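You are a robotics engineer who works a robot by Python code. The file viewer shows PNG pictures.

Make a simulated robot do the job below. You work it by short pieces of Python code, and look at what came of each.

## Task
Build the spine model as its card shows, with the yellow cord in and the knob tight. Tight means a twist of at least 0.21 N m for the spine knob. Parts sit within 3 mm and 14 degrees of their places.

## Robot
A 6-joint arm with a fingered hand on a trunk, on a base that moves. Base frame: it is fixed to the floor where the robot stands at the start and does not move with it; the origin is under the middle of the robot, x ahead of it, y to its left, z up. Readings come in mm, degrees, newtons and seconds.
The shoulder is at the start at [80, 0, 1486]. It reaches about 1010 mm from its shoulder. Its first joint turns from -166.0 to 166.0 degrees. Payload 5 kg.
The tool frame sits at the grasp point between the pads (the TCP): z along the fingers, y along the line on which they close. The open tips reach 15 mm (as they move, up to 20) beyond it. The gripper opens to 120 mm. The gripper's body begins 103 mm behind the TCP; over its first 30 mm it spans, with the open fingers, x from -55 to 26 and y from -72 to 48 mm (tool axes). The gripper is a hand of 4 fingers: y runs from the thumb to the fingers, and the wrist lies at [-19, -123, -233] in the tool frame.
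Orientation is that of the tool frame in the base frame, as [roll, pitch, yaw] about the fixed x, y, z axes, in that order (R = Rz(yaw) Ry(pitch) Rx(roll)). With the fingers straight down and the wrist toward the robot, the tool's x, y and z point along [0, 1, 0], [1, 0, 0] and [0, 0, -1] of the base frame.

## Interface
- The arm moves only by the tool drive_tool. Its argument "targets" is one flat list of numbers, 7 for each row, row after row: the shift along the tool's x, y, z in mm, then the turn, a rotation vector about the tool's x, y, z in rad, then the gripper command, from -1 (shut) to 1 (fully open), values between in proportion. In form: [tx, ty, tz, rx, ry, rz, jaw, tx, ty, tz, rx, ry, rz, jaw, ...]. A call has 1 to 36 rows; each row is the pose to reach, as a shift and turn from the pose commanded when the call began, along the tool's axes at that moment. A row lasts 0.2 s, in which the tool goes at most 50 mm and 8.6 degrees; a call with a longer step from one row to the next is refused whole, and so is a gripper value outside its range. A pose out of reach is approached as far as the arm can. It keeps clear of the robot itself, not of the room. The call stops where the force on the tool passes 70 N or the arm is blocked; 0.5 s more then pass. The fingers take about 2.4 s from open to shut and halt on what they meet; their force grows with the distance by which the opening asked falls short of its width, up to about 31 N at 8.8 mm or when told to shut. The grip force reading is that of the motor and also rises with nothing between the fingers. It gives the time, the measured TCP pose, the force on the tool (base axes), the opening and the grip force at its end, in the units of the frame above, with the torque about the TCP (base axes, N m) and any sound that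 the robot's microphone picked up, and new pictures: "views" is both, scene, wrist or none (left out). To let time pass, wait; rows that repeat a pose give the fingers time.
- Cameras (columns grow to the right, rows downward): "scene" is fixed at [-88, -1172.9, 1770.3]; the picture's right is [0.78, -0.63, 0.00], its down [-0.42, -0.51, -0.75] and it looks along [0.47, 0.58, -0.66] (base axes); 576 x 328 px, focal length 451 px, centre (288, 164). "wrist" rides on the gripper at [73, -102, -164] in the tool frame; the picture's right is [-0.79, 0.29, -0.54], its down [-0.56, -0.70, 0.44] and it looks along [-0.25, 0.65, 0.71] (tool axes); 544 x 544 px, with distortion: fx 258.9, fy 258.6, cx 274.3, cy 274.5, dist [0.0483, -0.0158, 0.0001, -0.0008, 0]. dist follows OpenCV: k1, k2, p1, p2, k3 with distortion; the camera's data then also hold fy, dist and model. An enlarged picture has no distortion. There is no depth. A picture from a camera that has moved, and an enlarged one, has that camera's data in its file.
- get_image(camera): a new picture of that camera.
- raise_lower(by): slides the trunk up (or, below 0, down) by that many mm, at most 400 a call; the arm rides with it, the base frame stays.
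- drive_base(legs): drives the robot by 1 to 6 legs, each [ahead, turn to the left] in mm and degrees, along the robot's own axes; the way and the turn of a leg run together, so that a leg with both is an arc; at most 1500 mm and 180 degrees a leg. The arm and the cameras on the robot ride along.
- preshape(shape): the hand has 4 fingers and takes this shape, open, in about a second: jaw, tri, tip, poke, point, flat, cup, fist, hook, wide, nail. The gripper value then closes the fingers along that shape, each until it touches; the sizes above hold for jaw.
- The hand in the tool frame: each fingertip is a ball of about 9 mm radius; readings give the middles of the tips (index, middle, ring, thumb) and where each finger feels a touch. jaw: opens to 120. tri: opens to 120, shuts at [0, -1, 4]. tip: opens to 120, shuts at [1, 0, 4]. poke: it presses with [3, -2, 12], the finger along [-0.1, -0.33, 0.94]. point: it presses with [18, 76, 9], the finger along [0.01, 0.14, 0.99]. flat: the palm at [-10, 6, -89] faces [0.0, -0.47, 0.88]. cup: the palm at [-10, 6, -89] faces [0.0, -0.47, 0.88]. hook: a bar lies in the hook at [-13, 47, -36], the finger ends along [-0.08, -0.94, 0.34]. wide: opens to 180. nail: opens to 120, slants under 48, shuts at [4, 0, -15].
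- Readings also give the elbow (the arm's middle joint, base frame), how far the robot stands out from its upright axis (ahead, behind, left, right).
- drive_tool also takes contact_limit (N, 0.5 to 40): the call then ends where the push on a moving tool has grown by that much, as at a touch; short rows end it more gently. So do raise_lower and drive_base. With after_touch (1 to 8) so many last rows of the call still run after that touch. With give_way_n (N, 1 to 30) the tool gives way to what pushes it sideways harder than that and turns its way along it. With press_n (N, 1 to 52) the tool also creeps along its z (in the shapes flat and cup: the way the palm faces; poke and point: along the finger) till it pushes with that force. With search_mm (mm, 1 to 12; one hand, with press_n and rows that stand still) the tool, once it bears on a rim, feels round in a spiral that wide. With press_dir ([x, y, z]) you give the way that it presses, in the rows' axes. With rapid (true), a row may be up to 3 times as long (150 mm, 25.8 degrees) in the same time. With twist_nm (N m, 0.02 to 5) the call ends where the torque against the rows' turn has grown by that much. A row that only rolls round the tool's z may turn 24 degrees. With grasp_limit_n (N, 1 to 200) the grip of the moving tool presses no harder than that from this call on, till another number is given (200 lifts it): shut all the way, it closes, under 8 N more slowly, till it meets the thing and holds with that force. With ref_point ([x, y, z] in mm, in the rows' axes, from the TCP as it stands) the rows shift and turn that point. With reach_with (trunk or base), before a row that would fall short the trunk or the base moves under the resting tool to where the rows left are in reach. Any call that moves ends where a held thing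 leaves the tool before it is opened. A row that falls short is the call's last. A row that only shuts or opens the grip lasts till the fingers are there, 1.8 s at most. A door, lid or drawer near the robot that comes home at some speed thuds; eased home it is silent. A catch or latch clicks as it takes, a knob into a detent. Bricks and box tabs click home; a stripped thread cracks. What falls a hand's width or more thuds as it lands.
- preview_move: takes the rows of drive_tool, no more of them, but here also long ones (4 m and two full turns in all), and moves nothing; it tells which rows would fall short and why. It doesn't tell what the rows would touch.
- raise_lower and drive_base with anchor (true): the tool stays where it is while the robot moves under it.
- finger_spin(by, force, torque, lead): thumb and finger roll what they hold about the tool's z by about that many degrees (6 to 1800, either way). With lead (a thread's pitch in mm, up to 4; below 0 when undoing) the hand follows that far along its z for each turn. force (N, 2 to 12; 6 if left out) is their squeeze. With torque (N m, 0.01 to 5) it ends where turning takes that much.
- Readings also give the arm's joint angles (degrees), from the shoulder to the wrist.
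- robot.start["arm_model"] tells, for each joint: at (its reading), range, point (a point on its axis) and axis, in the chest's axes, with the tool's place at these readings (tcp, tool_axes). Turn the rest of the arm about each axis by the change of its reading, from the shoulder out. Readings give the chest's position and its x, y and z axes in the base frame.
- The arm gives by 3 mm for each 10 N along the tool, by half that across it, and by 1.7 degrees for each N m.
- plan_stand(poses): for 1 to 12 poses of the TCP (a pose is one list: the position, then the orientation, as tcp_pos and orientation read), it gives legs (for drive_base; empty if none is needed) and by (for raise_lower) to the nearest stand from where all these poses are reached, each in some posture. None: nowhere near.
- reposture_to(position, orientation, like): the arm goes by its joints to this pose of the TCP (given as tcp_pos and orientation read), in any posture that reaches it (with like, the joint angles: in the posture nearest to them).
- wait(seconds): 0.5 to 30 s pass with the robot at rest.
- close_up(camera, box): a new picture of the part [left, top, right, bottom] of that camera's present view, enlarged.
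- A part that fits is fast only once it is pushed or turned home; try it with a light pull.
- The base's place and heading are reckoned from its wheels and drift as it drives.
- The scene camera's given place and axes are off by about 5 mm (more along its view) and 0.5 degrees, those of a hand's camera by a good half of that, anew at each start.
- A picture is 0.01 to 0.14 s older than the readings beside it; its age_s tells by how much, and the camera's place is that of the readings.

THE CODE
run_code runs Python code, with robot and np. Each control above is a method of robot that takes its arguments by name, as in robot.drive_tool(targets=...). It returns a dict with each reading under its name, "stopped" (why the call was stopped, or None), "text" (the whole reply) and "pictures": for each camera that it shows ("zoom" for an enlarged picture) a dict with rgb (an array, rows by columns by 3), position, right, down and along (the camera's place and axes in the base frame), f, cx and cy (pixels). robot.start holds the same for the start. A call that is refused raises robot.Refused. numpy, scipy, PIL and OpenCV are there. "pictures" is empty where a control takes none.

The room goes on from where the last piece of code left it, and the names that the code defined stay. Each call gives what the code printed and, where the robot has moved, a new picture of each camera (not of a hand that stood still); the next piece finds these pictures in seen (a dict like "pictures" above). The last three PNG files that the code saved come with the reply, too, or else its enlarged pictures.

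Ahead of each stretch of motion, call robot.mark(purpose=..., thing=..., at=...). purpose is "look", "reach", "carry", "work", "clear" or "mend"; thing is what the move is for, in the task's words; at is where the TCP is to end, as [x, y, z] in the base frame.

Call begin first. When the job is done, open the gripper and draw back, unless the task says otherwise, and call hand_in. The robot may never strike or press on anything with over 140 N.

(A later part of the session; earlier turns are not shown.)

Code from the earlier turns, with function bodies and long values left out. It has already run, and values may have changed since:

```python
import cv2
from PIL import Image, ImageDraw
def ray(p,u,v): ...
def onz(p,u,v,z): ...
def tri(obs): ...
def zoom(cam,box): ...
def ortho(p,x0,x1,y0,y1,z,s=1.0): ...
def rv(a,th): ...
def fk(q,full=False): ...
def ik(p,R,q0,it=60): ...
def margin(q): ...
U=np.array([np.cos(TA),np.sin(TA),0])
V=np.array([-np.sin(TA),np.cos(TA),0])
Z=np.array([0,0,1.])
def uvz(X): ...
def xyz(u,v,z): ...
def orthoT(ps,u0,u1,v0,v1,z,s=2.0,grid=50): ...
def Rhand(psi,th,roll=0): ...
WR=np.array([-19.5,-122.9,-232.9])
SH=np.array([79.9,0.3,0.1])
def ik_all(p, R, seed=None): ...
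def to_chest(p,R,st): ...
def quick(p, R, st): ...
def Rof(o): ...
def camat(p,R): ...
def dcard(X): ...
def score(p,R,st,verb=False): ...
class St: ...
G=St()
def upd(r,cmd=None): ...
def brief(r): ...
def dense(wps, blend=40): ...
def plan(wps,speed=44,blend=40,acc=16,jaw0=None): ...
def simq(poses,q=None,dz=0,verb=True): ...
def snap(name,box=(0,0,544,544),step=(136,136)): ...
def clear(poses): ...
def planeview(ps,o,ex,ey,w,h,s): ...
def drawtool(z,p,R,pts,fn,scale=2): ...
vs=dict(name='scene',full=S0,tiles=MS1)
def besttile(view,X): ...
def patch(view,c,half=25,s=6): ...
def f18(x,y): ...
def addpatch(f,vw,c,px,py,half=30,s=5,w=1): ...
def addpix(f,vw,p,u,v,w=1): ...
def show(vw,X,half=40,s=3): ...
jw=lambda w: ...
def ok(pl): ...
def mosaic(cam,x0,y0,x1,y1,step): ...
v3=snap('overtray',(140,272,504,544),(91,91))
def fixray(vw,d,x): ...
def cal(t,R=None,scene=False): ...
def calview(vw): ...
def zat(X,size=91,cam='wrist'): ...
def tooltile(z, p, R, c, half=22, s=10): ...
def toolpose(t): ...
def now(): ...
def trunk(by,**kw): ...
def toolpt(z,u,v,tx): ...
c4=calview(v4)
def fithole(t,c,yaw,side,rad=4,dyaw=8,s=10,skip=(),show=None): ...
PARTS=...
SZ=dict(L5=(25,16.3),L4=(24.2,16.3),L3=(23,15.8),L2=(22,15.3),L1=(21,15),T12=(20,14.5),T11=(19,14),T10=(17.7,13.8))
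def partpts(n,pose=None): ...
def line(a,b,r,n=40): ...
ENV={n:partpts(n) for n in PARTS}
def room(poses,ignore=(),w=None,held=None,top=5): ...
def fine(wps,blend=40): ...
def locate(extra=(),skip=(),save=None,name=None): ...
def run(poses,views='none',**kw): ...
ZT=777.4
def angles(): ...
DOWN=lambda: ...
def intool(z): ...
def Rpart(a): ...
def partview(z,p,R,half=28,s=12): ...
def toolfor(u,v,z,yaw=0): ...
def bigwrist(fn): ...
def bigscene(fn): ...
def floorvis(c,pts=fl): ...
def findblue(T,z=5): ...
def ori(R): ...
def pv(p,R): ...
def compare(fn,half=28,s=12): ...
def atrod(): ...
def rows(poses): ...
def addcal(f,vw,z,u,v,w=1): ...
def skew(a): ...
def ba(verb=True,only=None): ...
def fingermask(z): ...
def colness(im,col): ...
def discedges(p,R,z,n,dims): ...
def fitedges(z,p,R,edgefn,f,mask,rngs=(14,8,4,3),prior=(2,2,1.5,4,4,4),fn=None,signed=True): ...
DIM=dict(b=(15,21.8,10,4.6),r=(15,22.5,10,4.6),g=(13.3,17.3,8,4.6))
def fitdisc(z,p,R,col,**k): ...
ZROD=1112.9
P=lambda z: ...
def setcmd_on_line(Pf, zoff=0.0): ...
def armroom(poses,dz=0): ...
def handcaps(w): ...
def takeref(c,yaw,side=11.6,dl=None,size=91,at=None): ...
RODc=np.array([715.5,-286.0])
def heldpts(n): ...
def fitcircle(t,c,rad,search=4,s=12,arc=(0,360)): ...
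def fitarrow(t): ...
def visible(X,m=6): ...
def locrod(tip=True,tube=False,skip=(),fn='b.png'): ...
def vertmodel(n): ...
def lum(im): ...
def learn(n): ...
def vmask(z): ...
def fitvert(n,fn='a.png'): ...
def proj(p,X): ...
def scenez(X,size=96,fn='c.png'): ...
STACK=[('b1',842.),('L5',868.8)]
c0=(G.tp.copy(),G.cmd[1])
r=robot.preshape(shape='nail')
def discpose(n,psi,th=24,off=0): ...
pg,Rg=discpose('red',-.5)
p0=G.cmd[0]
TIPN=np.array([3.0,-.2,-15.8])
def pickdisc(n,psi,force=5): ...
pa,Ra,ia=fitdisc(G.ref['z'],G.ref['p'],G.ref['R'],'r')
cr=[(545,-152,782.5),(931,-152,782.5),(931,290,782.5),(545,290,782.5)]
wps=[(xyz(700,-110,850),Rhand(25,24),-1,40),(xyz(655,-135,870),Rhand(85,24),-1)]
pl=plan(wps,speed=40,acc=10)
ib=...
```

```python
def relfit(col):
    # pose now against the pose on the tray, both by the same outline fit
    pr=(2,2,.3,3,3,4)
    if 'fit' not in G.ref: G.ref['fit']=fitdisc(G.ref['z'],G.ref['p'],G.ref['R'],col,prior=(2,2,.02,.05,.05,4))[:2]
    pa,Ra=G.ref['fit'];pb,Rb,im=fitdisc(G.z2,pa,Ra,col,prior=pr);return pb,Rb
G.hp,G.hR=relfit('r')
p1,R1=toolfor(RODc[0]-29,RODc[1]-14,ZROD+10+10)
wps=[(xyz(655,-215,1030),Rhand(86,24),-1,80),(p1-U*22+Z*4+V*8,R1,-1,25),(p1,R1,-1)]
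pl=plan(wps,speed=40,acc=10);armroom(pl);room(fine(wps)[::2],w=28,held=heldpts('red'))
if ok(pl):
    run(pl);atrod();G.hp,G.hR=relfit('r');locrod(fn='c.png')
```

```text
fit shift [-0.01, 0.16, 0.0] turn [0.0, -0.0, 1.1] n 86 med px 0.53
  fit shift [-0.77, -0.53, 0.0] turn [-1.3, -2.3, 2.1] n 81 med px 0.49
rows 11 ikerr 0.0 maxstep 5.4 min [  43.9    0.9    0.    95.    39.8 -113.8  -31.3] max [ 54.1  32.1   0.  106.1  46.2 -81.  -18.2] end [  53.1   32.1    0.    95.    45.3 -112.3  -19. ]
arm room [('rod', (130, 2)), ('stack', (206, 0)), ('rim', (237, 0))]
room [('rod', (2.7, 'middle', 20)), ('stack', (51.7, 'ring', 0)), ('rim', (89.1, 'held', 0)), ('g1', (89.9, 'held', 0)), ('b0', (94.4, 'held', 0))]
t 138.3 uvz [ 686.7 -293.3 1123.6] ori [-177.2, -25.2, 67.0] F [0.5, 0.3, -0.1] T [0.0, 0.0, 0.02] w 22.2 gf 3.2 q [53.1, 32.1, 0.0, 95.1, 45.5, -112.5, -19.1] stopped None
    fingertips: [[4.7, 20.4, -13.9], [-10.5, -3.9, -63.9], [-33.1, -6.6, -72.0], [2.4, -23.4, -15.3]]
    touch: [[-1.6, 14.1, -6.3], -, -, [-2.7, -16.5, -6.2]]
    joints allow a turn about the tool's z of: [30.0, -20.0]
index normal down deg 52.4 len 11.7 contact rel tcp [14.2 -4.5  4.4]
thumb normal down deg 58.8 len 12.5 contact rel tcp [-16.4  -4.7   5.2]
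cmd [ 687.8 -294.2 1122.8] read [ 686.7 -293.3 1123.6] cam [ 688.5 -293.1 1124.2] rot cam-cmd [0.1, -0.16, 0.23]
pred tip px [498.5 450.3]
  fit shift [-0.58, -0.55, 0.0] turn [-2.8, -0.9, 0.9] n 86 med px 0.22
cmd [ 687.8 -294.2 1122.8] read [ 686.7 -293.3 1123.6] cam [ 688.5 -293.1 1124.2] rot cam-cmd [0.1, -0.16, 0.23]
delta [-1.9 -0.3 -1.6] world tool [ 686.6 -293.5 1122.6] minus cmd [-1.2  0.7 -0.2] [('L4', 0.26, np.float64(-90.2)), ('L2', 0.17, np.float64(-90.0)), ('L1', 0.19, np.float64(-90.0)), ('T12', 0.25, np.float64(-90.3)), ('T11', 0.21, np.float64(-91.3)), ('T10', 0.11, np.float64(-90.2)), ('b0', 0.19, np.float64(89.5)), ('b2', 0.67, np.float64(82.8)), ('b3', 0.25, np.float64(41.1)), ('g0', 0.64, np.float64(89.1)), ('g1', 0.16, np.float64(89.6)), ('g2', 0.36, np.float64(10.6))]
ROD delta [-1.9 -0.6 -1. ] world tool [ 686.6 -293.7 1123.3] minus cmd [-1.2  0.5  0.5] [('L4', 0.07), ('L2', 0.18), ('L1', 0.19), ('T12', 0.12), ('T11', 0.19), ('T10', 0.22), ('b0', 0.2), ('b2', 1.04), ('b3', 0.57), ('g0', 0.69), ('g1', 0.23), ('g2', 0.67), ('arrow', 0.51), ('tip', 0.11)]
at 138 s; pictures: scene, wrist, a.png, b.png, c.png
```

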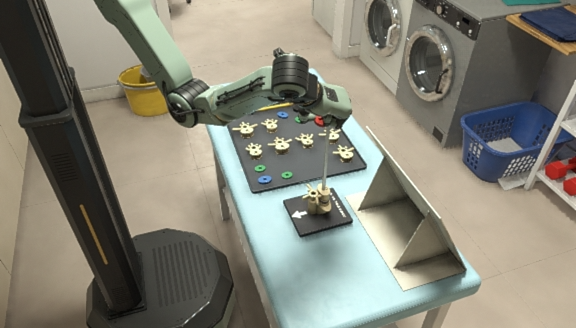

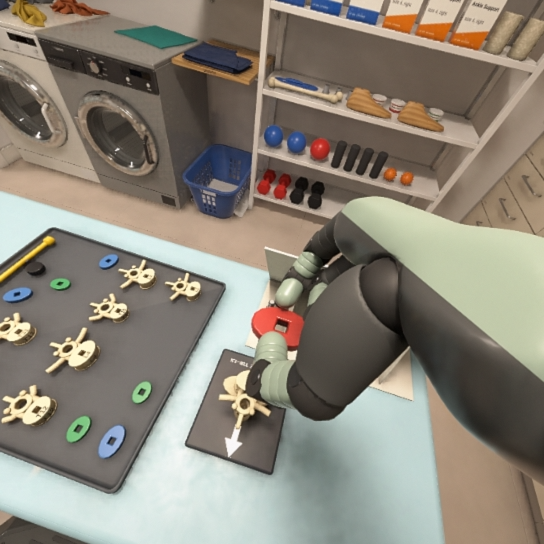

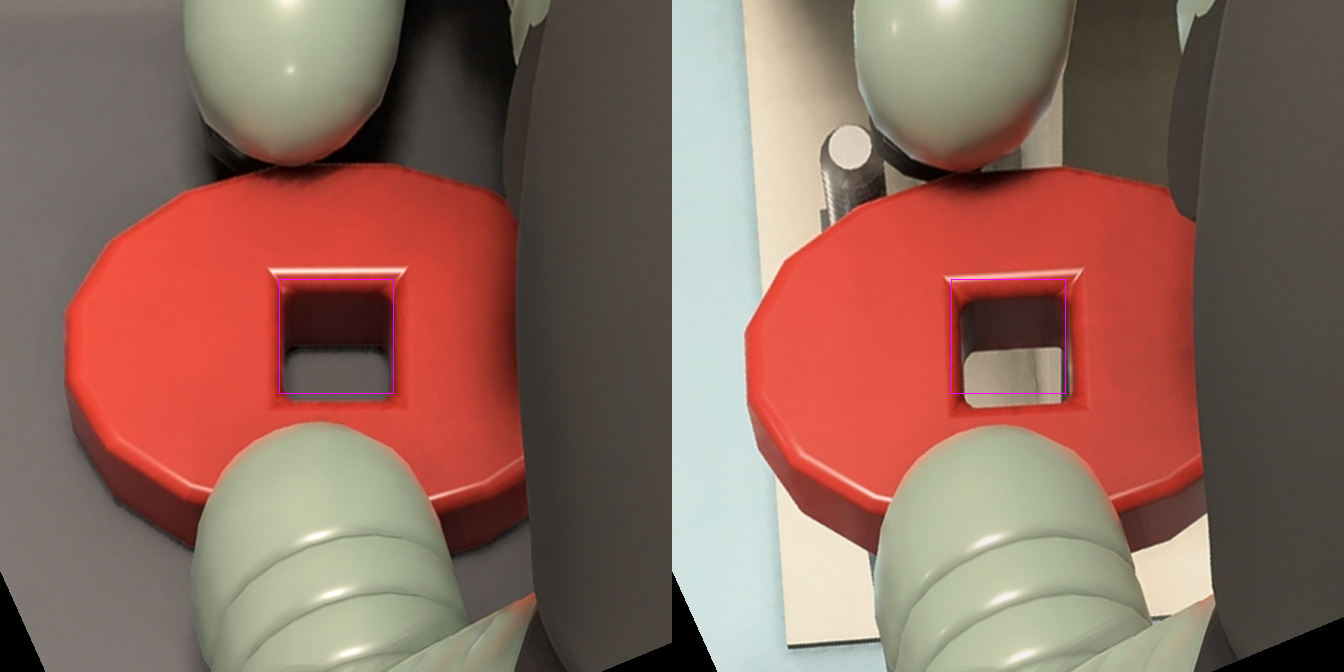

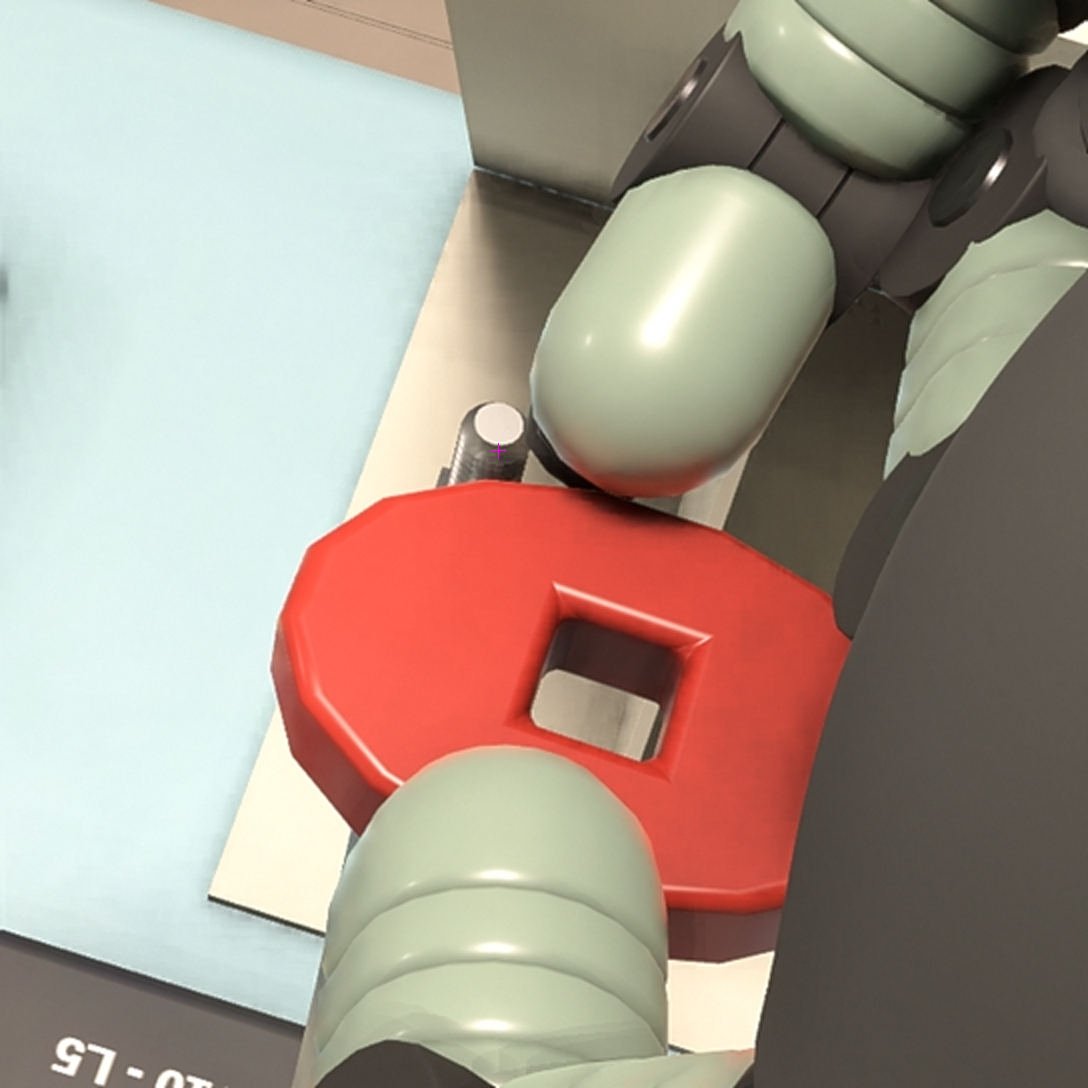

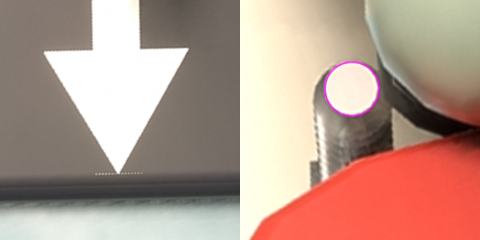

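```python
def thread(H,w):
    G.cmd=(G.wp.copy(),G.cmd[1]);print('tilt of hand',round(np.degrees(np.arcsin(P(1000)[1][2,0])),1))
    if room([P(1000),P(1050)],w=w,top=1)<2: print('too near');return False
    pl=plan([(*P(ZROD+H+8),8),P(ZROD+H+3)],speed=14,acc=7)
    if not ok(pl+[P(900)]): return False
    run(pl)
    r=run([P(z) for z in np.linspace(ZROD+H+3,1088,6)[1:]],contact_limit=4);angles();compare('a.png');return r['stopped'] is None
thread(10,28)
```

```text
tilt of hand 26.6
room [('rod', (8.2, 'thumb', 0))]
t 139.6 uvz [ 716.9 -280.5 1115.4] ori [-178.8, -26.8, 68.8] F [-0.6, 0.2, -0.3] T [0.0, -0.02, 0.04] w 22.2 gf 3.2 q [50.6, 32.8, 0.0, 90.9, 46.1, -108.9, -19.6] stopped None
    fingertips: [[4.7, 20.4, -13.9], [-10.5, -3.9, -63.9], [-33.1, -6.6, -72.0], [2.4, -23.4, -15.3]]
    touch: [[-1.6, 13.6, -6.4], -, -, [-2.9, -17.2, -6.5]]
    joints allow a turn about the tool's z of: [50.0, -30.0]
t 141.6 uvz [ 717.9 -279.3 1075.2] ori [-178.8, -26.7, 68.8] F [-0.4, 0.7, -0.3] T [-0.04, 0.01, -0.03] w 21.9 gf 3.2 q [50.6, 30.5, 0.0, 88.0, 45.0, -105.1, -23.5] stopped None
    fingertips: [[4.7, 20.4, -13.9], [-10.5, -3.9, -63.9], [-33.1, -6.6, -72.0], [2.4, -24.1, -16.5]]
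    touch: [[-1.3, 14.2, -5.9], -, -, [-1.7, -16.6, -5.4]]
    joints allow a turn about the tool's z of: [60.0, -40.0]
index normal down deg 55.7 len 11.8 contact rel tcp [14.3 -3.9  4.4]
thumb normal down deg 58.1 len 14.0 contact rel tcp [-16.5  -3.8   4.4]
cmd [ 716.8 -279.9 1078.1] read [ 717.9 -279.3 1075.2] cam [ 717.7 -280.9 1077.4] rot cam-cmd [0.12, 0.13, 0.16]
at 142 s; pictures: scene, wrist, a.png
```

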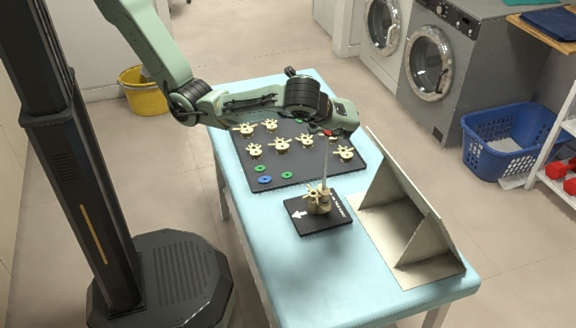

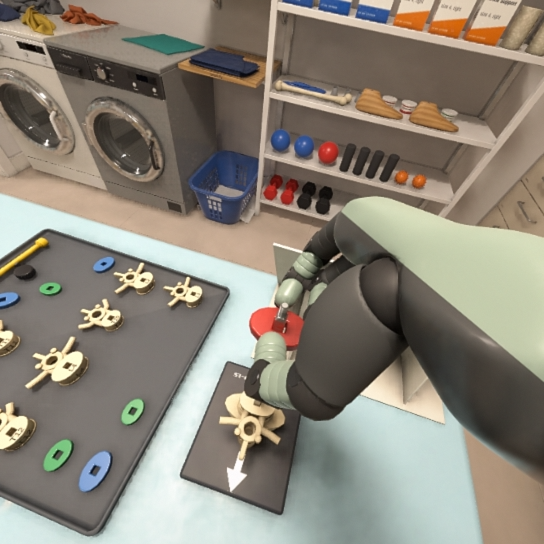

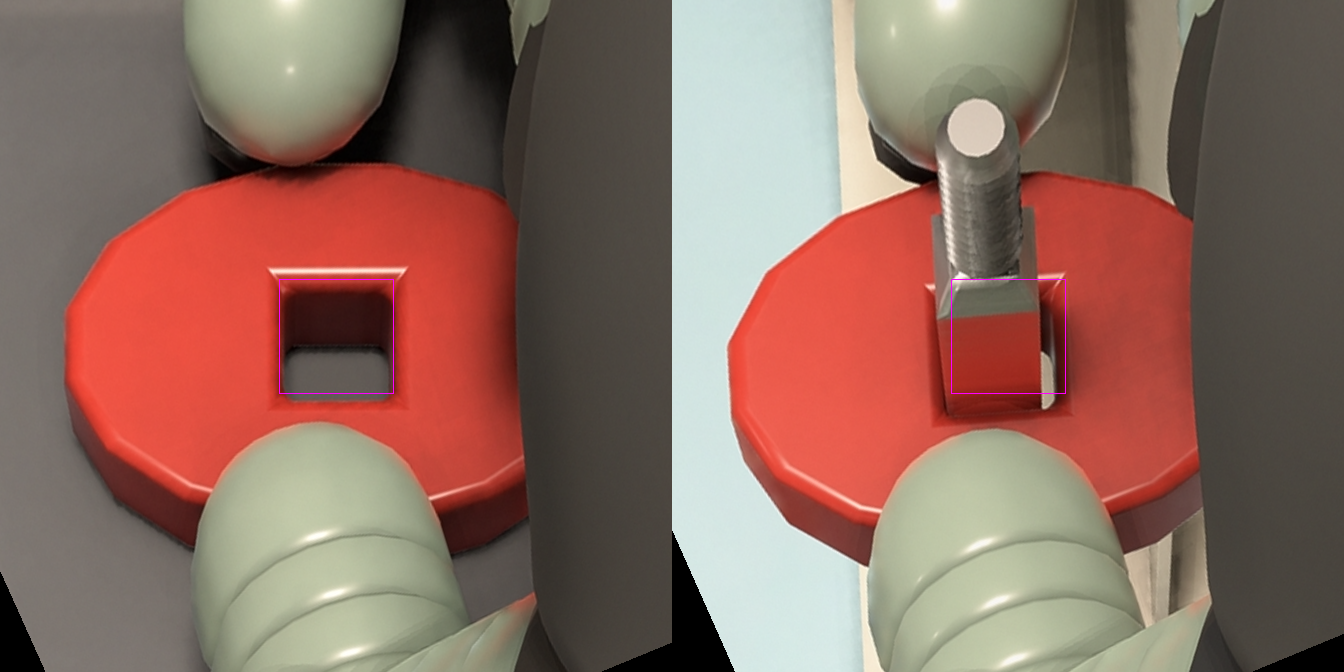

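```python
G.off=np.zeros(2)
P=lambda z:(*toolfor(*(RODc+G.off),z),-1)
G.off=np.array([-.3,.8])
def slide(ztop,speed=26):
    pl=plan([P(ztop+7)],speed=speed,acc=8)+[P(ztop+4),P(ztop+2.5),P(ztop+2)]
    run(pl);angles();compare('a.png');print('top',uvz(G.tp+G.tR@G.hp))
slide(878.8);scenez(xyz(*RODc,870))
```

```text
t 144.7 uvz [ 715.7 -279.   870.3] ori [-179.0, -26.8, 69.0] F [0.6, 0.0, 2.9] T [0.0, -0.01, -0.03] w 22.7 gf 3.5 q [50.6, 27.0, 0.0, 58.8, 43.7, -81.3, -46.3] stopped None
    fingertips: [[4.8, 19.6, -13.4], [-10.5, -3.9, -63.9], [-33.5, -7.4, -73.1], [2.4, -24.1, -16.5]]
    touch: [[-1.8, 13.6, -6.9], -, -, [-2.2, -16.3, -7.5]]
    joints allow a turn about the tool's z of: [140.0, -20.0]
index normal down deg 51.9 len 11.0 contact rel tcp [13.7 -4.8  5.1]
thumb normal down deg 53.2 len 12.8 contact rel tcp [-16.2  -5.3   6. ]
cmd [ 716.5 -279.1  870.9] read [ 715.7 -279.   870.3] cam [ 716.4 -279.8  870.1] rot cam-cmd [0.01, 0.13, 0.24]
top [ 715.2 -285.9  880. ]
at 145 s; pictures: scene, wrist, a.png, c.png
```

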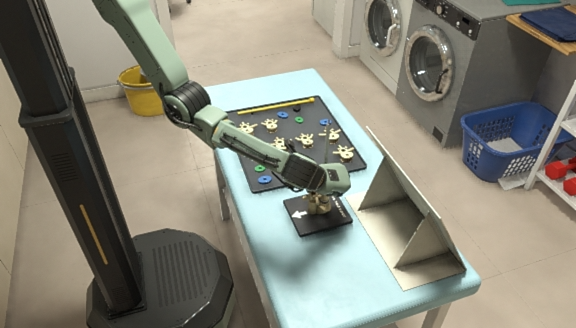

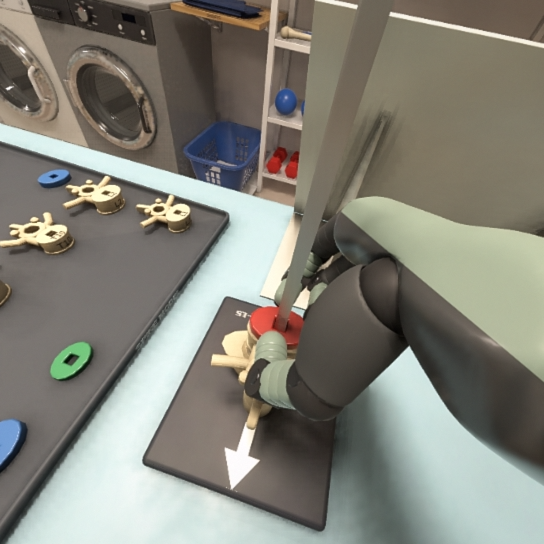

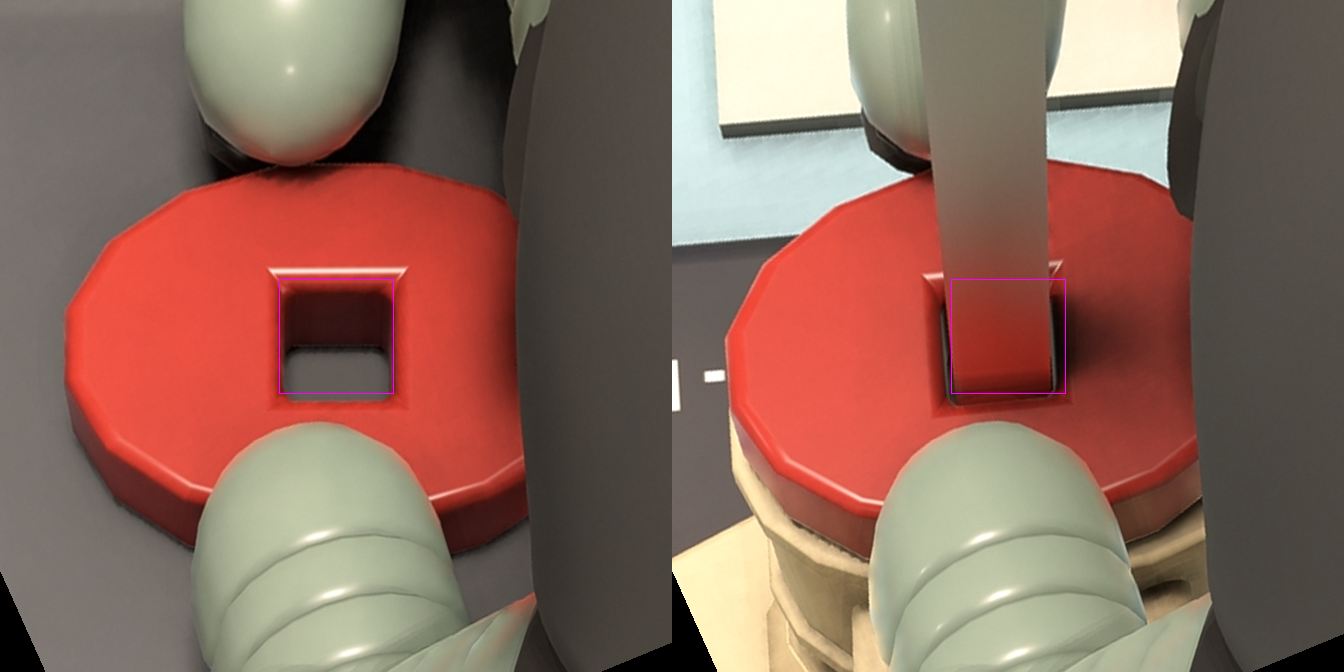

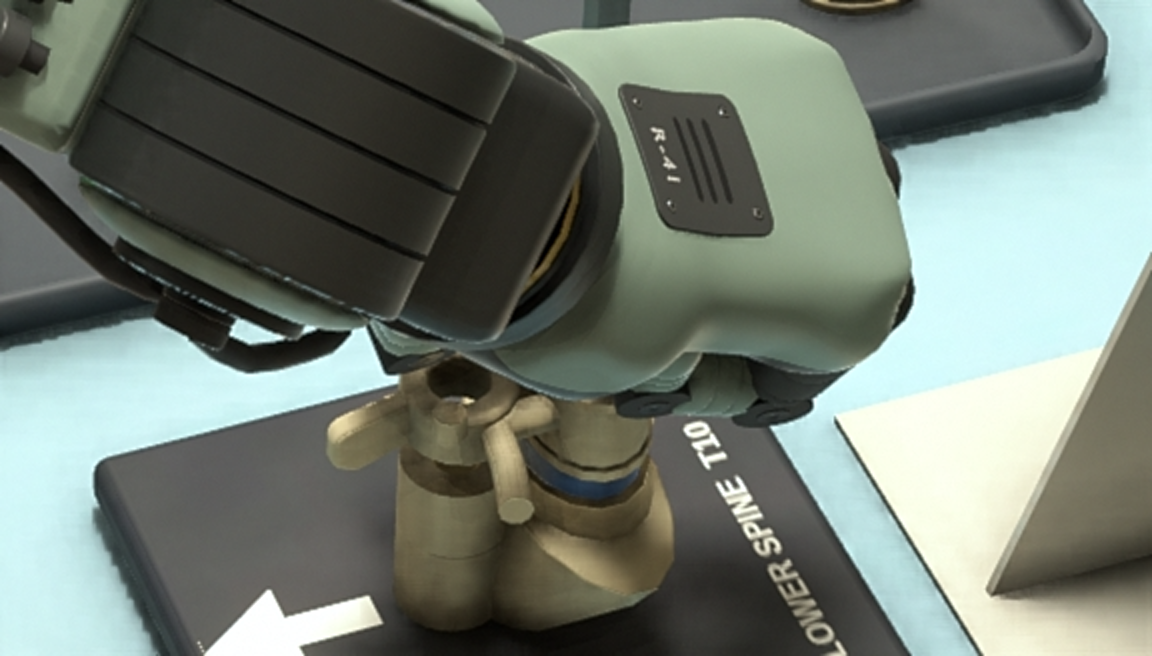

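```python
def sag(z,v,u0,u1,z0,z1,s=12):
    im=planeview([z],xyz(u0,v,z1),U,-Z,u1-u0,z1-z0,s)
    for u in range(int(np.ceil(u0/5)*5),int(u1),5): cv2.line(im,(int((u-u0)*s),0),(int((u-u0)*s),10),(255,0,255),1);cv2.putText(im,str(u),(int((u-u0)*s)-12,22),0,.4,(255,0,255),1)
    for q in range(int(np.ceil(z0/5)*5),int(z1),5): cv2.line(im,(0,int((z1-q)*s)),(10,int((z1-q)*s)),(255,0,255),1);cv2.putText(im,str(q),(12,int((z1-q)*s)+4),0,.4,(255,0,255),1)
    return im
Image.fromarray(sag(G.z3,-286,640,740,830,880)).save('a.png')
t=c4['tiles']
Image.fromarray(np.hstack([orthoT(calview(v3)['tiles'],660,720,40,100,788,8,10),orthoT(calview(vs)['tiles'],660,720,40,100,788,8,10),orthoT(calview(v3)['tiles'],755,815,40,100,788,8,10)])).save('b.png')
```

```text
at 145 s; pictures: a.png, b.png
```

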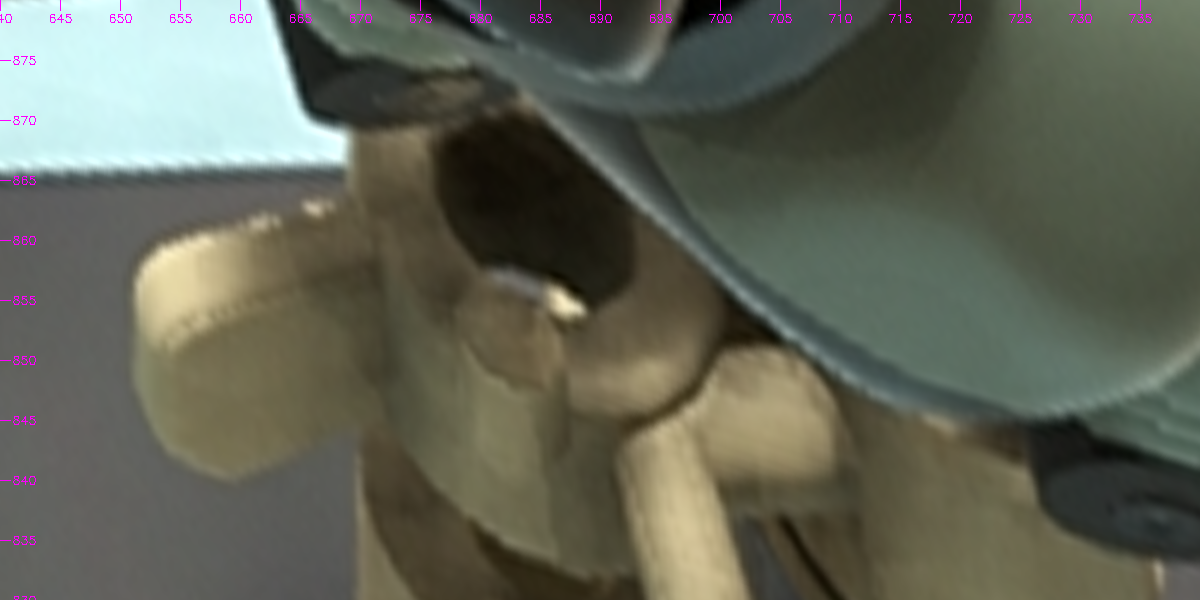

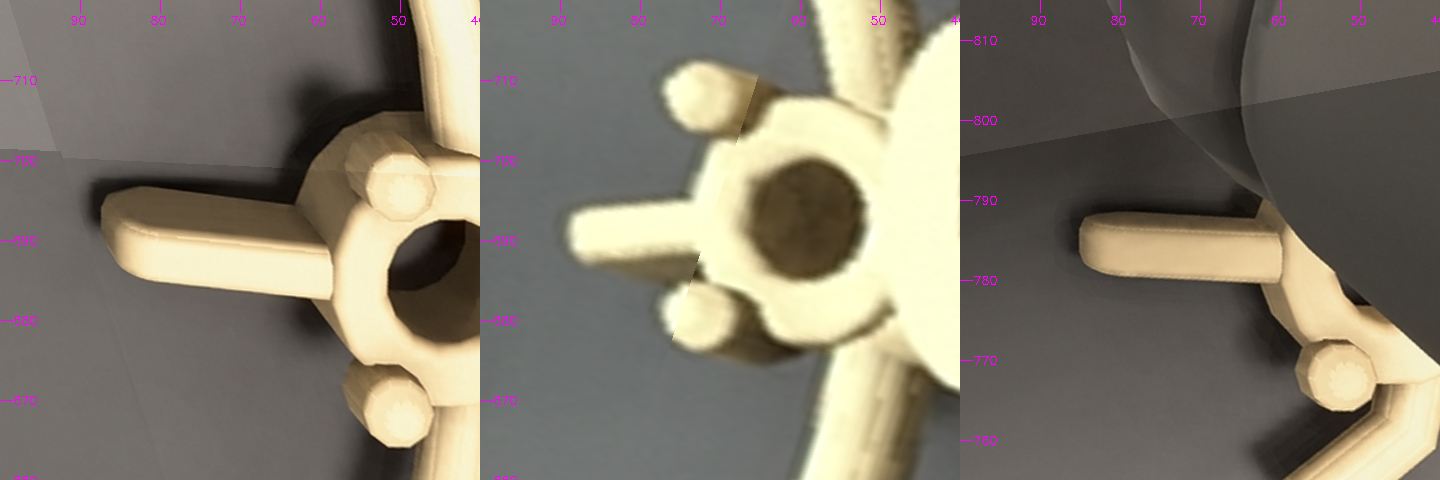

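```python
def vertpose(n,al=15,th=26,hz=14.5,pose=None):
    u,v,z,a=PARTS[n] if pose is None else pose;H=PARTS[n][2]-ZT;sl,sa=SZ[n]
    R=Rhand(a+90+al,th);y=R[:,1];A=np.radians(abs(al))
    ri=1/np.sqrt((np.cos(A)/(sa+8.6))**2+(np.sin(A)/(sl+8.6))**2);rt=52.9/np.cos(A)
    mid=xyz(u,v,z-H+hz)+y*(ri-rt)/2
    return mid-R@np.array([0,-.6,4.]),R,ri+rt-18.6
for cz in (1484,1520,1555):
    st=(164.5,29.3,-.5,cz);o=[]
    for al in(15,-17):
        for n in('L4','L3','L2','L1','T12','T11','T10'):
            p,R,w=vertpose(n,al);D,pi,ez=quick(p,R,st);o.append(f"{n}:{D:.0f}/{pi and round(pi)}")
        for z in(904,1147):
            p,R,w=vertpose('L4',al,pose=(*RODc,z,0));D,pi,ez=quick(p,R,st);o.append(f"rod{z}:{D:.0f}/{pi and round(pi,1)}")
        o.append('\n    ')
    print(cz,' '.join(o))
p,R,w=vertpose('L4');print(w);room([(p,R,jw(w+13))]);p,R,w=vertpose('L4',pose=(*RODc,950,0));room([(p,R,jw(w))],top=2)
print(G.r['trunk travel left (down, up)'],G.cp)
```

```text
1484 L4:575/66 L3:569/86 L2:690/57 L1:689/49 T12:534/69 T11:608/79 T10:628/62 rod904:711/90.6 rod1147:613/116.8 
     L4:631/91 L3:627/106 L2:756/None L1:746/65 T12:581/96 T11:674/98 T10:690/84 rod904:628/77.0 rod1147:516/105.8 
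    
1520 L4:606/61 L3:600/82 L2:716/51 L1:715/42 T12:567/65 T11:638/74 T10:657/58 rod904:731/84.5 rod1147:623/113.8 
     L4:659/86 L3:655/101 L2:780/None L1:770/None T12:612/92 T11:700/92 T10:716/78 rod904:651/72.3 rod1147:527/101.9 
    
1555 L4:637/57 L3:631/77 L2:742/44 L1:741/35 T12:600/61 T11:667/70 T10:685/53 rod904:752/None rod1147:634/110.6 
     L4:687/81 L3:684/95 L2:804/None L1:795/None T12:642/87 T11:727/85 T10:742/71 rod904:674/67.5 rod1147:540/97.9 
    
61.42717396690784
room [('L4', (3.7, 'thumb', 0)), ('T12', (18.8, 'ring', 0)), ('g0', (42.8, 'ring', 0)), ('T11', (44.2, 'thumb', 0)), ('L3', (59.6, 'thumb', 0))]
room [('rod', (11.6, 'index', 0)), ('stack', (61.4, 'index', 0))]
[-760.0, 80.0] [ 164.3  -30.8 1480.9]
at 145 s; pictures: none, as the robot has not moved
```

```python
def go(wps,minroom=8,skip=4,extra=(),w=None,held=None,ignore=(),**kw):
    pk={k:kw.pop(k) for k in('speed','acc','blend') if k in kw};pk.setdefault('acc',11)
    pl=plan(wps,**pk);armroom(pl);m=room(fine(wps,pk.get('blend',40))[skip::2],w=w,held=held,ignore=ignore)
    if m<minroom: print('NOT RUN: too near');return False
    if len(pl)>36 or not ok((pl+list(extra))[:36]): print('NOT RUN');return False
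    r=run(pl,**kw);return r['stopped'] is None
def shape(s):
    c0=G.cmd;r=robot.preshape(shape=s);upd(r,c0);G.jaw=1;G.shape=s
def addstack(n,z):
    STACK.append((n,z));ENV['stack']=np.vstack([partpts(m,(*RODc,q,0)) for m,q in STACK])
def letgo(thing,w):
    robot.mark(purpose='clear',thing=thing,at=list(G.cmd[0]-V*55+Z*30))
    run([(G.cmd[0],G.cmd[1],jw(w))]*2,grasp_limit_n=200)
addstack('red',879.);letgo('red disc',42)
pg,Rg,wg=vertpose('L4');p0=G.cmd[0]
robot.mark(purpose='reach',thing='L4',at=list(pg))
wps=[(p0-V*58+Z*32,Rhand(89,25),jw(44),22),(xyz(612,-342,935),Rhand(86,25),jw(46),50),(xyz(620,-170,910),Rhand(70,25),jw(75),80),(pg+Z*55,Rg,1)]
if go(wps,extra=[(pg,Rg,0)]):
    shape('tip');locate(save='a.png');scenez(xyz(*RODc,870))
```

```text
t 146.2 uvz [ 715.7 -279.1  869.1] ori [-178.8, -26.8, 68.8] F [-0.3, -0.2, 0.9] T [-0.04, -0.02, 0.01] w 41.2 gf 0.2 q [50.6, 27.0, 0.0, 58.7, 43.7, -81.3, -46.4] stopped None
    mean force: [0.2, -0.12, 0.85]
    fingertips: [[3.1, 30.5, -13.9], [-11.1, -4.5, -56.1], [-32.1, -9.3, -66.9], [2.9, -30.9, -15.3]]
    joints allow a turn about the tool's z of: [140.0, -20.0]
rows 18 ikerr 0.0001 maxstep 22.6 min [-17.3 -18.4   0.   56.5 -40.  -94.  -47.9] max [ 61.4  31.6   0.  114.7  43.6 -52.1 106.2] end [-17.3 -10.5   0.  103.3 -40.  -73.  106.2]
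arm room [('rod', (106, 0)), ('stack', (186, 0)), ('L3', (188, 17))]
room [('stack', (20.1, 'index', 0)), ('rod', (23.6, 'index', 0)), ('L4', (48.5, 'thumb', 47)), ('T11', (54.7, 'thumb', 49)), ('T12', (57.6, 'thumb', 46))]
would fall short: row 12, 13, 14, 15, 16, 17, 18, 19 (row 12: the arm would meet the robot's body; short by 7.0 mm and 2.0 degrees; another posture of the arm reaches the last pose; with reach_with the robot looks for a place from which the rows are in reach)
fingertips at the last pose, as now bent (base frame): [[645.0, -238.0, 808.0], [618.0, -202.0, 840.0], [594.0, -194.0, 839.0], [650.0, -177.0, 810.0]]
NOT RUN
at 146 s; pictures: scene, wrist
```

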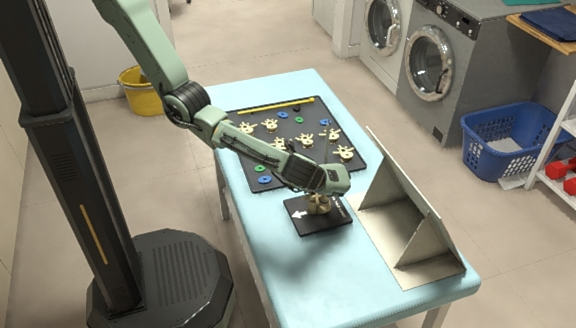

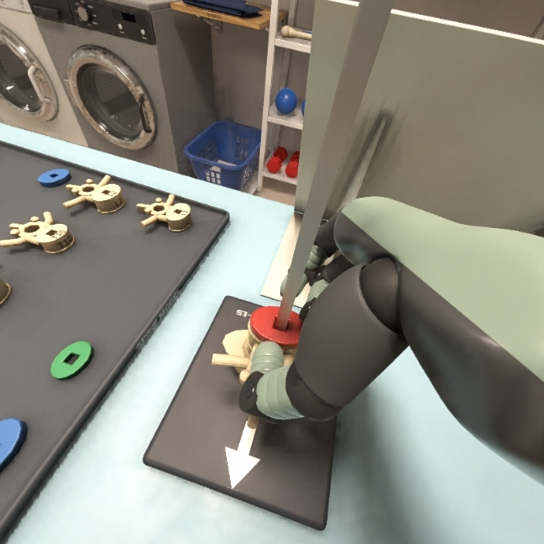

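```python
def qfor(p,R,cz):
    pc=G.cR.T@(p-np.array([G.cp[0],G.cp[1],cz]));Rc=G.cR.T@R;w=pc+Rc@WR-SH;az=-np.degrees(np.arctan2(w[1],w[0]))
    b=None
    for q5 in(-40,40):
        for q7 in(-40,100):
            q,e=ik(pc,Rc,[az,10,0,80,q5,-75,q7])
            if e<1e-3 and q[5]<0: return q
    return None
PK={n:vertpose(n)[:2] for n in('L4','L3','L2','L1','T12','T11','T10')}
PK.update(b0=discpose('b0',0),b0x=discpose('b0',180),g0=discpose('g0',0),g1=discpose('g1',0),g2=discpose('g2',98),g2x=discpose('g2',-82),b3=discpose('b3',131.6),b3x=discpose('b3',-48.4),b2=discpose('b2',-9.5))
for cz in(1400,1481,1558):
    print(cz,' '.join(f"{n}:"+(lambda q:'--' if q is None else '%d/%d/%d/%d'%(q[0],q[1],q[3],q[5]))(qfor(p,R,cz)) for n,(p,R) in PK.items()))
for n,(p,R) in PK.items(): print(n,end=' ');room([(p,R,jw(74 if n[0] in 'LT' else 39))],top=3,ignore=(n,)) if n[0] in 'LT' else (setattr(G,'shape','nail'),room([(p,R,jw(39))],top=3,ignore=(n[:2],)))
```

```text
1400 L4:-17/-10/107/-76 L3:-47/-12/109/-96 L2:-10/15/77/-68 L1:2/15/77/-61 T12:-25/-23/117/-79 T11:-36/-2/99/-89 T10:-13/2/94/-73 b0:2/-20/112/-70 b0x:-- g0:-10/-19/111/-79 g1:2/-9/103/-72 g2:-2/10/80/-56 g2x:-- b3:-3/16/72/-73 b3x:-- b2:-22/40/31/-79
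1481 L4:-17/-9/92/-66 L3:-47/-10/94/-86 L2:-10/18/59/-57 L1:2/17/60/-49 T12:-25/-21/102/-69 T11:-36/-1/84/-79 T10:-13/3/79/-62 b0:2/-18/96/-60 b0x:29/26/41/-106 g0:-10/-17/96/-69 g1:2/-7/88/-62 g2:-2/13/62/-43 g2x:-- b3:-3/20/52/-61 b3x:-- b2:--
1558 L4:-17/-5/75/-56 L3:-47/-7/77/-77 L2:-10/28/28/-43 L1:2/27/29/-34 T12:-25/-17/85/-60 T11:-36/2/66/-69 T10:-13/8/59/-52 b0:2/-13/79/-51 b0x:-- g0:-10/-12/78/-60 g1:2/-3/69/-52 g2:-2/22/33/-29 g2x:-- b3:-- b3x:-- b2:--
L4 room [('T12', (18.8, 'ring', 0)), ('g0', (42.8, 'ring', 0)), ('T11', (44.4, 'thumb', 0))]
L3 room [('rim', (16.6, 'ring', 0)), ('T12', (19.3, 'index', 0)), ('cord', (51.0, 'thumb', 0))]
L2 room [('L1', (3.5, 'index', 0)), ('T10', (21.8, 'ring', 0)), ('b2', (33.6, 'thumb', 0))]
L1 room [('rim', (17.8, 'index', 0)), ('L2', (23.8, 'thumb', 0)), ('T10', (58.7, 'thumb', 0))]
T12 room [('rim', (16.3, 'ring', 0)), ('g0', (16.7, 'index', 0)), ('L3', (41.1, 'thumb', 0))]
T11 room [('L3', (14.7, 'ring', 0)), ('L4', (20.5, 'index', 0)), ('cord', (43.1, 'thumb', 0))]
T10 room [('L4', (13.8, 'ring', 0)), ('L1', (59.8, 'index', 0)), ('L2', (60.0, 'index', 0))]
b0 room [('g0', (-5.3, 'thumb', 0)), ('rim', (-3.1, 'ring', 0)), ('T12', (45.3, 'thumb', 0))]
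b0x room [('rod', (-6.7, 'wrist', 0)), ('rim', (-5.7, 'thumb', 0)), ('g0', (0.8, 'index', 0))]
g0 room [('T12', (-10.1, 'thumb', 0)), ('rim', (-3.3, 'ring', 0)), ('b0', (-1.6, 'index', 0))]
g1 room [('rim', (-0.4, 'index', 0)), ('b0', (4.0, 'ring', 0)), ('g0', (39.2, 'thumb', 0))]
g2 room [('b2', (14.5, 'ring', 0)), ('b3', (26.1, 'thumb', 0)), ('T11', (27.6, 'thumb', 0))]
g2x room [('b3', (-3.4, 'ring', 0)), ('knob', (6.1, 'ring', 0)), ('T11', (29.7, 'index', 0))]
b3 room [('T11', (-12.2, 'thumb', 0)), ('knob', (-1.8, 'middle', 0)), ('cord', (3.7, 'index', 0))]
b3x room [('cord', (-8.1, 'thumb', 0)), ('T11', (-4.8, 'index', 0)), ('knob', (10.9, 'thumb', 0))]
b2 room [('L2', (-1.8, 'index', 0)), ('rim', (18.9, 'thumb', 0)), ('T10', (30.4, 'ring', 0))]
at 146 s; pictures: none, as the robot has not moved
```

```python
ENV['cord']=np.vstack([line((593,272,790),(885,269.5,790),5,70),line((890,269.5,790),(896,269.5,790),10,3)]+[line((u,v,780),(u,v,795),3,5) for u in(648,826) for v in(263,278)])
ENV['knob']=np.array([list(xyz(817+10.5*np.cos(t),235+10.5*np.sin(t),z))+[3.5] for t in np.linspace(0,6.28,20) for z in(783,791)])
import io,contextlib
def qroom(*a,**k):
    b=io.StringIO()
    with contextlib.redirect_stdout(b): m=room(*a,**k)
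    return m,b.getvalue()[5:].strip()
def scan(n,gone):
    a=PARTS[n][3];sa,sl=DIM[n[0]][:2]
    for base in(-90,0,90,180):
        for d in(-20,-10,0,10,20):
            psi=(a+base+d+180)%360-180
            if not -45<psi<160: continue
            major=base in(0,180);w=2*(sl if major else sa)+(4.5 if major else 6)
            p,R=discpose(n,psi);m=[qroom([(p+Z*h,R,jw(w))],ignore=(n,)+gone,top=2) for h in(0,4)]
            q=[qfor(p,R,cz) for cz in(1420,1481,1558)]
            if m[1][0]>-3: print(n,'major' if major else 'minor',d,round(psi),m[0][1],m[1][0],[None if x is None else (int(x[1]),int(x[5])) for x in q])
G.shape='nail'
scan('b3',('L4','L3','b2'));scan('b2',('L4',));scan('b0',('L4','L3','L2'))
g_=('L4','L3','L2','L1','b0','b2','b3');scan('g2',g_);scan('g1',g_+('T12',));scan('g0',g_+('T12','g1','T11'))
```

```text
b3 major 10 52 [('T11', (0.7, 'ring', 0)), ('cord', (3.1, 'thumb', 0))] 3.7 [(1, -57), (3, -48), (9, -36)]
b3 major 20 62 [('g2', (5.1, 'index', 0)), ('T11', (7.3, 'ring', 0))] 8.5 [(0, -51), (2, -41), (7, -28)]
b3 minor -20 112 [('g2', (-2.3, 'ring', 0)), ('T11', (-1.8, 'thumb', 0))] 0.2 [(8, -59), (10, -50), (18, -37)]
b2 minor -20 -30 [('L2', (0.5, 'index', 0)), ('rim', (3.5, 'thumb', 0))] 2.9 [None, None, None]
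b2 minor -10 -20 [('L2', (-3.1, 'index', 0)), ('rim', (10.9, 'thumb', 0))] 0.4 [None, None, None]
b2 minor 0 -10 [('L2', (-1.4, 'index', 0)), ('rim', (19.2, 'thumb', 0))] 1.9 [None, None, None]
b2 minor 10 0 [('L2', (-1.4, 'middle', 0)), ('rim', (24.7, 'index', 0))] 1.3 [(34, -73), None, None]
b2 minor 20 10 [('L2', (-5.1, 'middle', 0)), ('rim', (20.2, 'index', 0))] -1.6 [(28, -69), (38, -55), None]
b2 major -20 60 [('L2', (-4.4, 'ring', 0)), ('rim', (-2.9, 'index', 0))] -1.7 [(16, -43), (20, -30), None]
b2 major -10 70 [('rim', (-4.5, 'index', 0)), ('L2', (-1.9, 'ring', 0))] -0.9 [(17, -42), (21, -29), None]
b2 major 0 80 [('rim', (-5.0, 'index', 0)), ('L2', (2.1, 'ring', 0))] -1.6 [(19, -43), (23, -31), None]
b2 major 10 90 [('rim', (-5.3, 'index', 0)), ('L2', (7.9, 'ring', 0))] -1.7 [(22, -47), (28, -35), None]
b2 major 20 100 [('rim', (-5.0, 'index', 0)), ('L2', (11.2, 'ring', 0))] -1.3 [(27, -51), (35, -38), None]
b0 minor -20 -20 [('g0', (-4.6, 'thumb', 0)), ('rim', (1.1, 'ring', 0))] -0.6 [(-13, -86), (-11, -79), (-6, -69)]
b0 minor -10 -10 [('g0', (-5.0, 'thumb', 0)), ('rim', (-1.0, 'ring', 0))] -1.0 [(-16, -77), (-14, -70), (-10, -61)]
b0 minor 0 0 [('g0', (-4.8, 'thumb', 0)), ('rim', (-3.1, 'ring', 0))] -1.1 [(-19, -68), (-18, -60), (-13, -51)]
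b0 minor 10 10 [('g0', (-4.8, 'thumb', 0)), ('rim', (-3.3, 'ring', 0))] -0.9 [(-22, -58), (-20, -50), (-15, -40)]
b0 minor 20 20 [('rim', (-2.5, 'ring', 0)), ('g0', (-1.7, 'thumb', 0))] 1.3 [(-23, -49), (-21, -40), (-16, -29)]
b0 major -20 70 [('rim', (-5.8, 'thumb', 0)), ('g1', (11.6, 'index', 0))] -1.8 [(-14, -66), (-12, -58), (-8, -48)]
b0 major -10 80 [('rim', (-5.9, 'thumb', 0)), ('g1', (6.8, 'index', 0))] -2.0 [(-10, -73), (-9, -66), (-4, -56)]
b0 major 0 90 [('rim', (-6.0, 'thumb', 0)), ('g1', (5.0, 'index', 0))] -2.1 [(-6, -81), (-5, -73), (0, -63)]
b0 major 10 100 [('rim', (-5.7, 'thumb', 0)), ('g1', (6.1, 'index', 0))] -1.9 [(-2, -87), (-1, -79), (3, -69)]
b0 major 20 110 [('rim', (-5.9, 'thumb', 0)), ('g1', (8.8, 'middle', 0))] -1.9 [(1, -93), (2, -85), (8, -74)]
g2 major 0 6 [('knob', (-1.1, 'thumb', 0)), ('T11', (31.8, 'ring', 0))] -0.2 [(19, -82), (23, -73), None]
g2 major 10 16 [('knob', (7.7, 'thumb', 0)), ('T10', (32.2, 'ring', 0))] 8.3 [(15, -76), (18, -67), None]
g2 major 20 26 [('knob', (16.9, 'thumb', 0)), ('T10', (25.0, 'ring', 0))] 17.3 [(11, -69), (13, -61), (23, -47)]
g2 minor -20 76 [('T11', (22.1, 'thumb', 0)), ('T10', (34.8, 'ring', 0))] 22.8 [(5, -46), (7, -35), (14, -18)]
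g2 minor -10 86 [('T11', (24.0, 'thumb', 0)), ('T10', (36.4, 'ring', 0))] 24.5 [(7, -48), (9, -38), (17, -22)]
g2 minor 0 96 [('T11', (28.7, 'thumb', 0)), ('T10', (39.6, 'ring', 0))] 29.1 [(10, -52), (12, -42), (21, -27)]
g2 minor 10 106 [('T11', (35.4, 'thumb', 0)), ('knob', (35.8, 'index', 0))] 35.8 [(13, -57), (16, -48), (29, -32)]
g2 minor 20 116 [('knob', (30.5, 'index', 0)), ('T11', (41.4, 'thumb', 0))] 30.8 [(17, -63), (21, -53), None]
g1 minor -20 -20 [('rim', (2.4, 'index', 0)), ('g0', (31.3, 'ring', 0))] 5.9 [(-2, -86), (0, -78), (4, -68)]
g1 minor -10 -10 [('rim', (1.6, 'index', 0)), ('g0', (36.8, 'ring', 0))] 5.0 [(-6, -78), (-4, -70), (0, -60)]
g1 minor 0 0 [('rim', (-0.4, 'ring', 0)), ('g0', (39.4, 'thumb', 0))] 2.9 [(-9, -70), (-7, -62), (-3, -52)]
g1 minor 10 10 [('rim', (-3.3, 'ring', 0)), ('g0', (32.2, 'thumb', 0))] 0.6 [(-11, -61), (-10, -53), (-5, -42)]
g1 minor 20 20 [('rim', (-2.3, 'ring', 0)), ('g0', (26.4, 'thumb', 0))] 1.4 [(-13, -53), (-11, -44), (-7, -33)]
g1 major -20 70 [('rim', (1.7, 'ring', 0)), ('g0', (24.3, 'thumb', 0))] 5.0 [(-6, -61), (-5, -53), (0, -42)]
g1 major -10 80 [('rim', (-0.4, 'ring', 0)), ('g0', (31.8, 'thumb', 0))] 2.9 [(-3, -68), (-1, -60), (3, -49)]
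g1 major 0 90 [('rim', (-3.0, 'ring', 0)), ('stack', (37.7, 'palm', 0))] 0.9 [(0, -75), (2, -67), (8, -56)]
g1 major 10 100 [('rim', (-2.9, 'ring', 0)), ('stack', (36.2, 'palm', 0))] 0.9 [(4, -81), (6, -73), (13, -62)]
g1 major 20 110 [('rim', (1.2, 'ring', 0)), ('stack', (29.2, 'palm', 0))] 4.5 [(9, -87), (11, -79), (19, -66)]
g0 minor -20 -20 [('rim', (1.0, 'ring', 0)), ('T10', (145.3, 'thumb', 0))] 4.2 [(-11, -94), (-10, -87), (-5, -77)]
g0 minor -10 -10 [('rim', (-1.1, 'ring', 0)), ('T10', (152.6, 'thumb', 0))] 2.3 [(-15, -86), (-13, -79), (-9, -69)]
g0 minor 0 0 [('rim', (-3.3, 'ring', 0)), ('T10', (160.6, 'thumb', 0))] 0.7 [(-19, -77), (-17, -69), (-12, -60)]
g0 minor 10 10 [('rim', (-2.5, 'ring', 0)), ('stack', (158.3, 'index', 0))] 1.3 [(-22, -67), (-20, -59), (-15, -50)]
g0 minor 20 20 [('rim', (2.1, 'ring', 0)), ('stack', (154.4, 'index', 0))] 5.3 [(-24, -56), (-22, -48), (-17, -39)]
g0 major -20 70 [('rim', (-5.3, 'thumb', 0)), ('stack', (126.2, 'palm', 0))] -1.4 [(-19, -59), (-17, -51), (-13, -41)]
g0 major -10 80 [('rim', (-5.6, 'thumb', 0)), ('stack', (119.9, 'palm', 0))] -1.7 [(-16, -67), (-14, -59), (-9, -50)]
g0 major 0 90 [('rim', (-5.7, 'thumb', 0)), ('stack', (116.8, 'palm', 0))] -1.8 [(-12, -75), (-10, -68), (-6, -58)]
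g0 major 10 100 [('rim', (-5.5, 'thumb', 0)), ('stack', (117.3, 'palm', 0))] -1.6 [(-8, -82), (-6, -75), (-2, -65)]
g0 major 20 110 [('rim', (-5.2, 'thumb', 0)), ('stack', (114.7, 'palm', 0))] -1.3 [(-4, -89), (-2, -81), (2, -71)]
at 146 s; pictures: none, as the robot has not moved
```

```python
wps=[(p0-V*58+Z*32,Rhand(89,25),jw(44),22),(xyz(612,-342,925),Rhand(88,25),jw(46),45),(xyz(615,-195,905),Rhand(88,25),jw(50),50),(xyz(715,-70,870),Rhand(55,26),jw(100),80),(pg+Z*45,Rg,1)]
if go(wps,extra=[(pg,Rg,0)]):
    shape('tip');locate(save='a.png');scenez(xyz(*RODc,870))
```

```text
rows 20 ikerr 0.0001 maxstep 19.0 min [-17.3 -13.3   0.   56.3 -40.3 -95.8 -48.1] max [ 61.2  31.7   0.  106.5  43.9 -50.8 107.4] end [-17.3 -10.4   0.  101.5 -40.3 -71.8 107.4]
arm room [('rod', (106, 0)), ('L3', (178, 19)), ('stack', (186, 0))]
room [('stack', (19.9, 'index', 0)), ('rod', (23.5, 'index', 0)), ('L4', (36.5, 'thumb', 53)), ('T11', (43.0, 'thumb', 57)), ('T12', (55.4, 'thumb', 53))]
t 150.7 uvz [683.6  29.5 838.7] ori [-179.9, -26.0, -5.1] F [0.2, -0.3, 0.4] T [0.0, 0.01, -0.03] w 110.1 gf 0.1 q [-16.9, -10.4, 0.0, 101.3, -40.1, -71.2, 106.9] stopped None
    fingertips: [[0.1, 65.7, 3.9], [-11.1, -4.5, -56.1], [-33.1, -7.3, -64.9], [0.3, -66.7, 2.8]]
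    joints allow a turn about the tool's z of: [90.0, -20.0]
cmd [683.7  30.2 840.5] read [683.8  29.4 838.5] cam [684.1  28.8 838.8] rot cam-cmd [0.09, 0.25, 0.27]
delta [ 1.5 -0.1 -0.2] world tool [685.6  28.7 838.6] minus cmd [ 1.9 -1.5 -1.9] [('L4', 0.16, np.float64(-90.0)), ('L2', 0.09, np.float64(-90.1)), ('L1', 0.05, np.float64(-90.0)), ('T12', 0.38, np.float64(-90.0)), ('T11', 0.12, np.float64(-90.0)), ('T10', 0.17, np.float64(-90.0))]
at 163 s; pictures: scene, wrist, a.png, c.png
```

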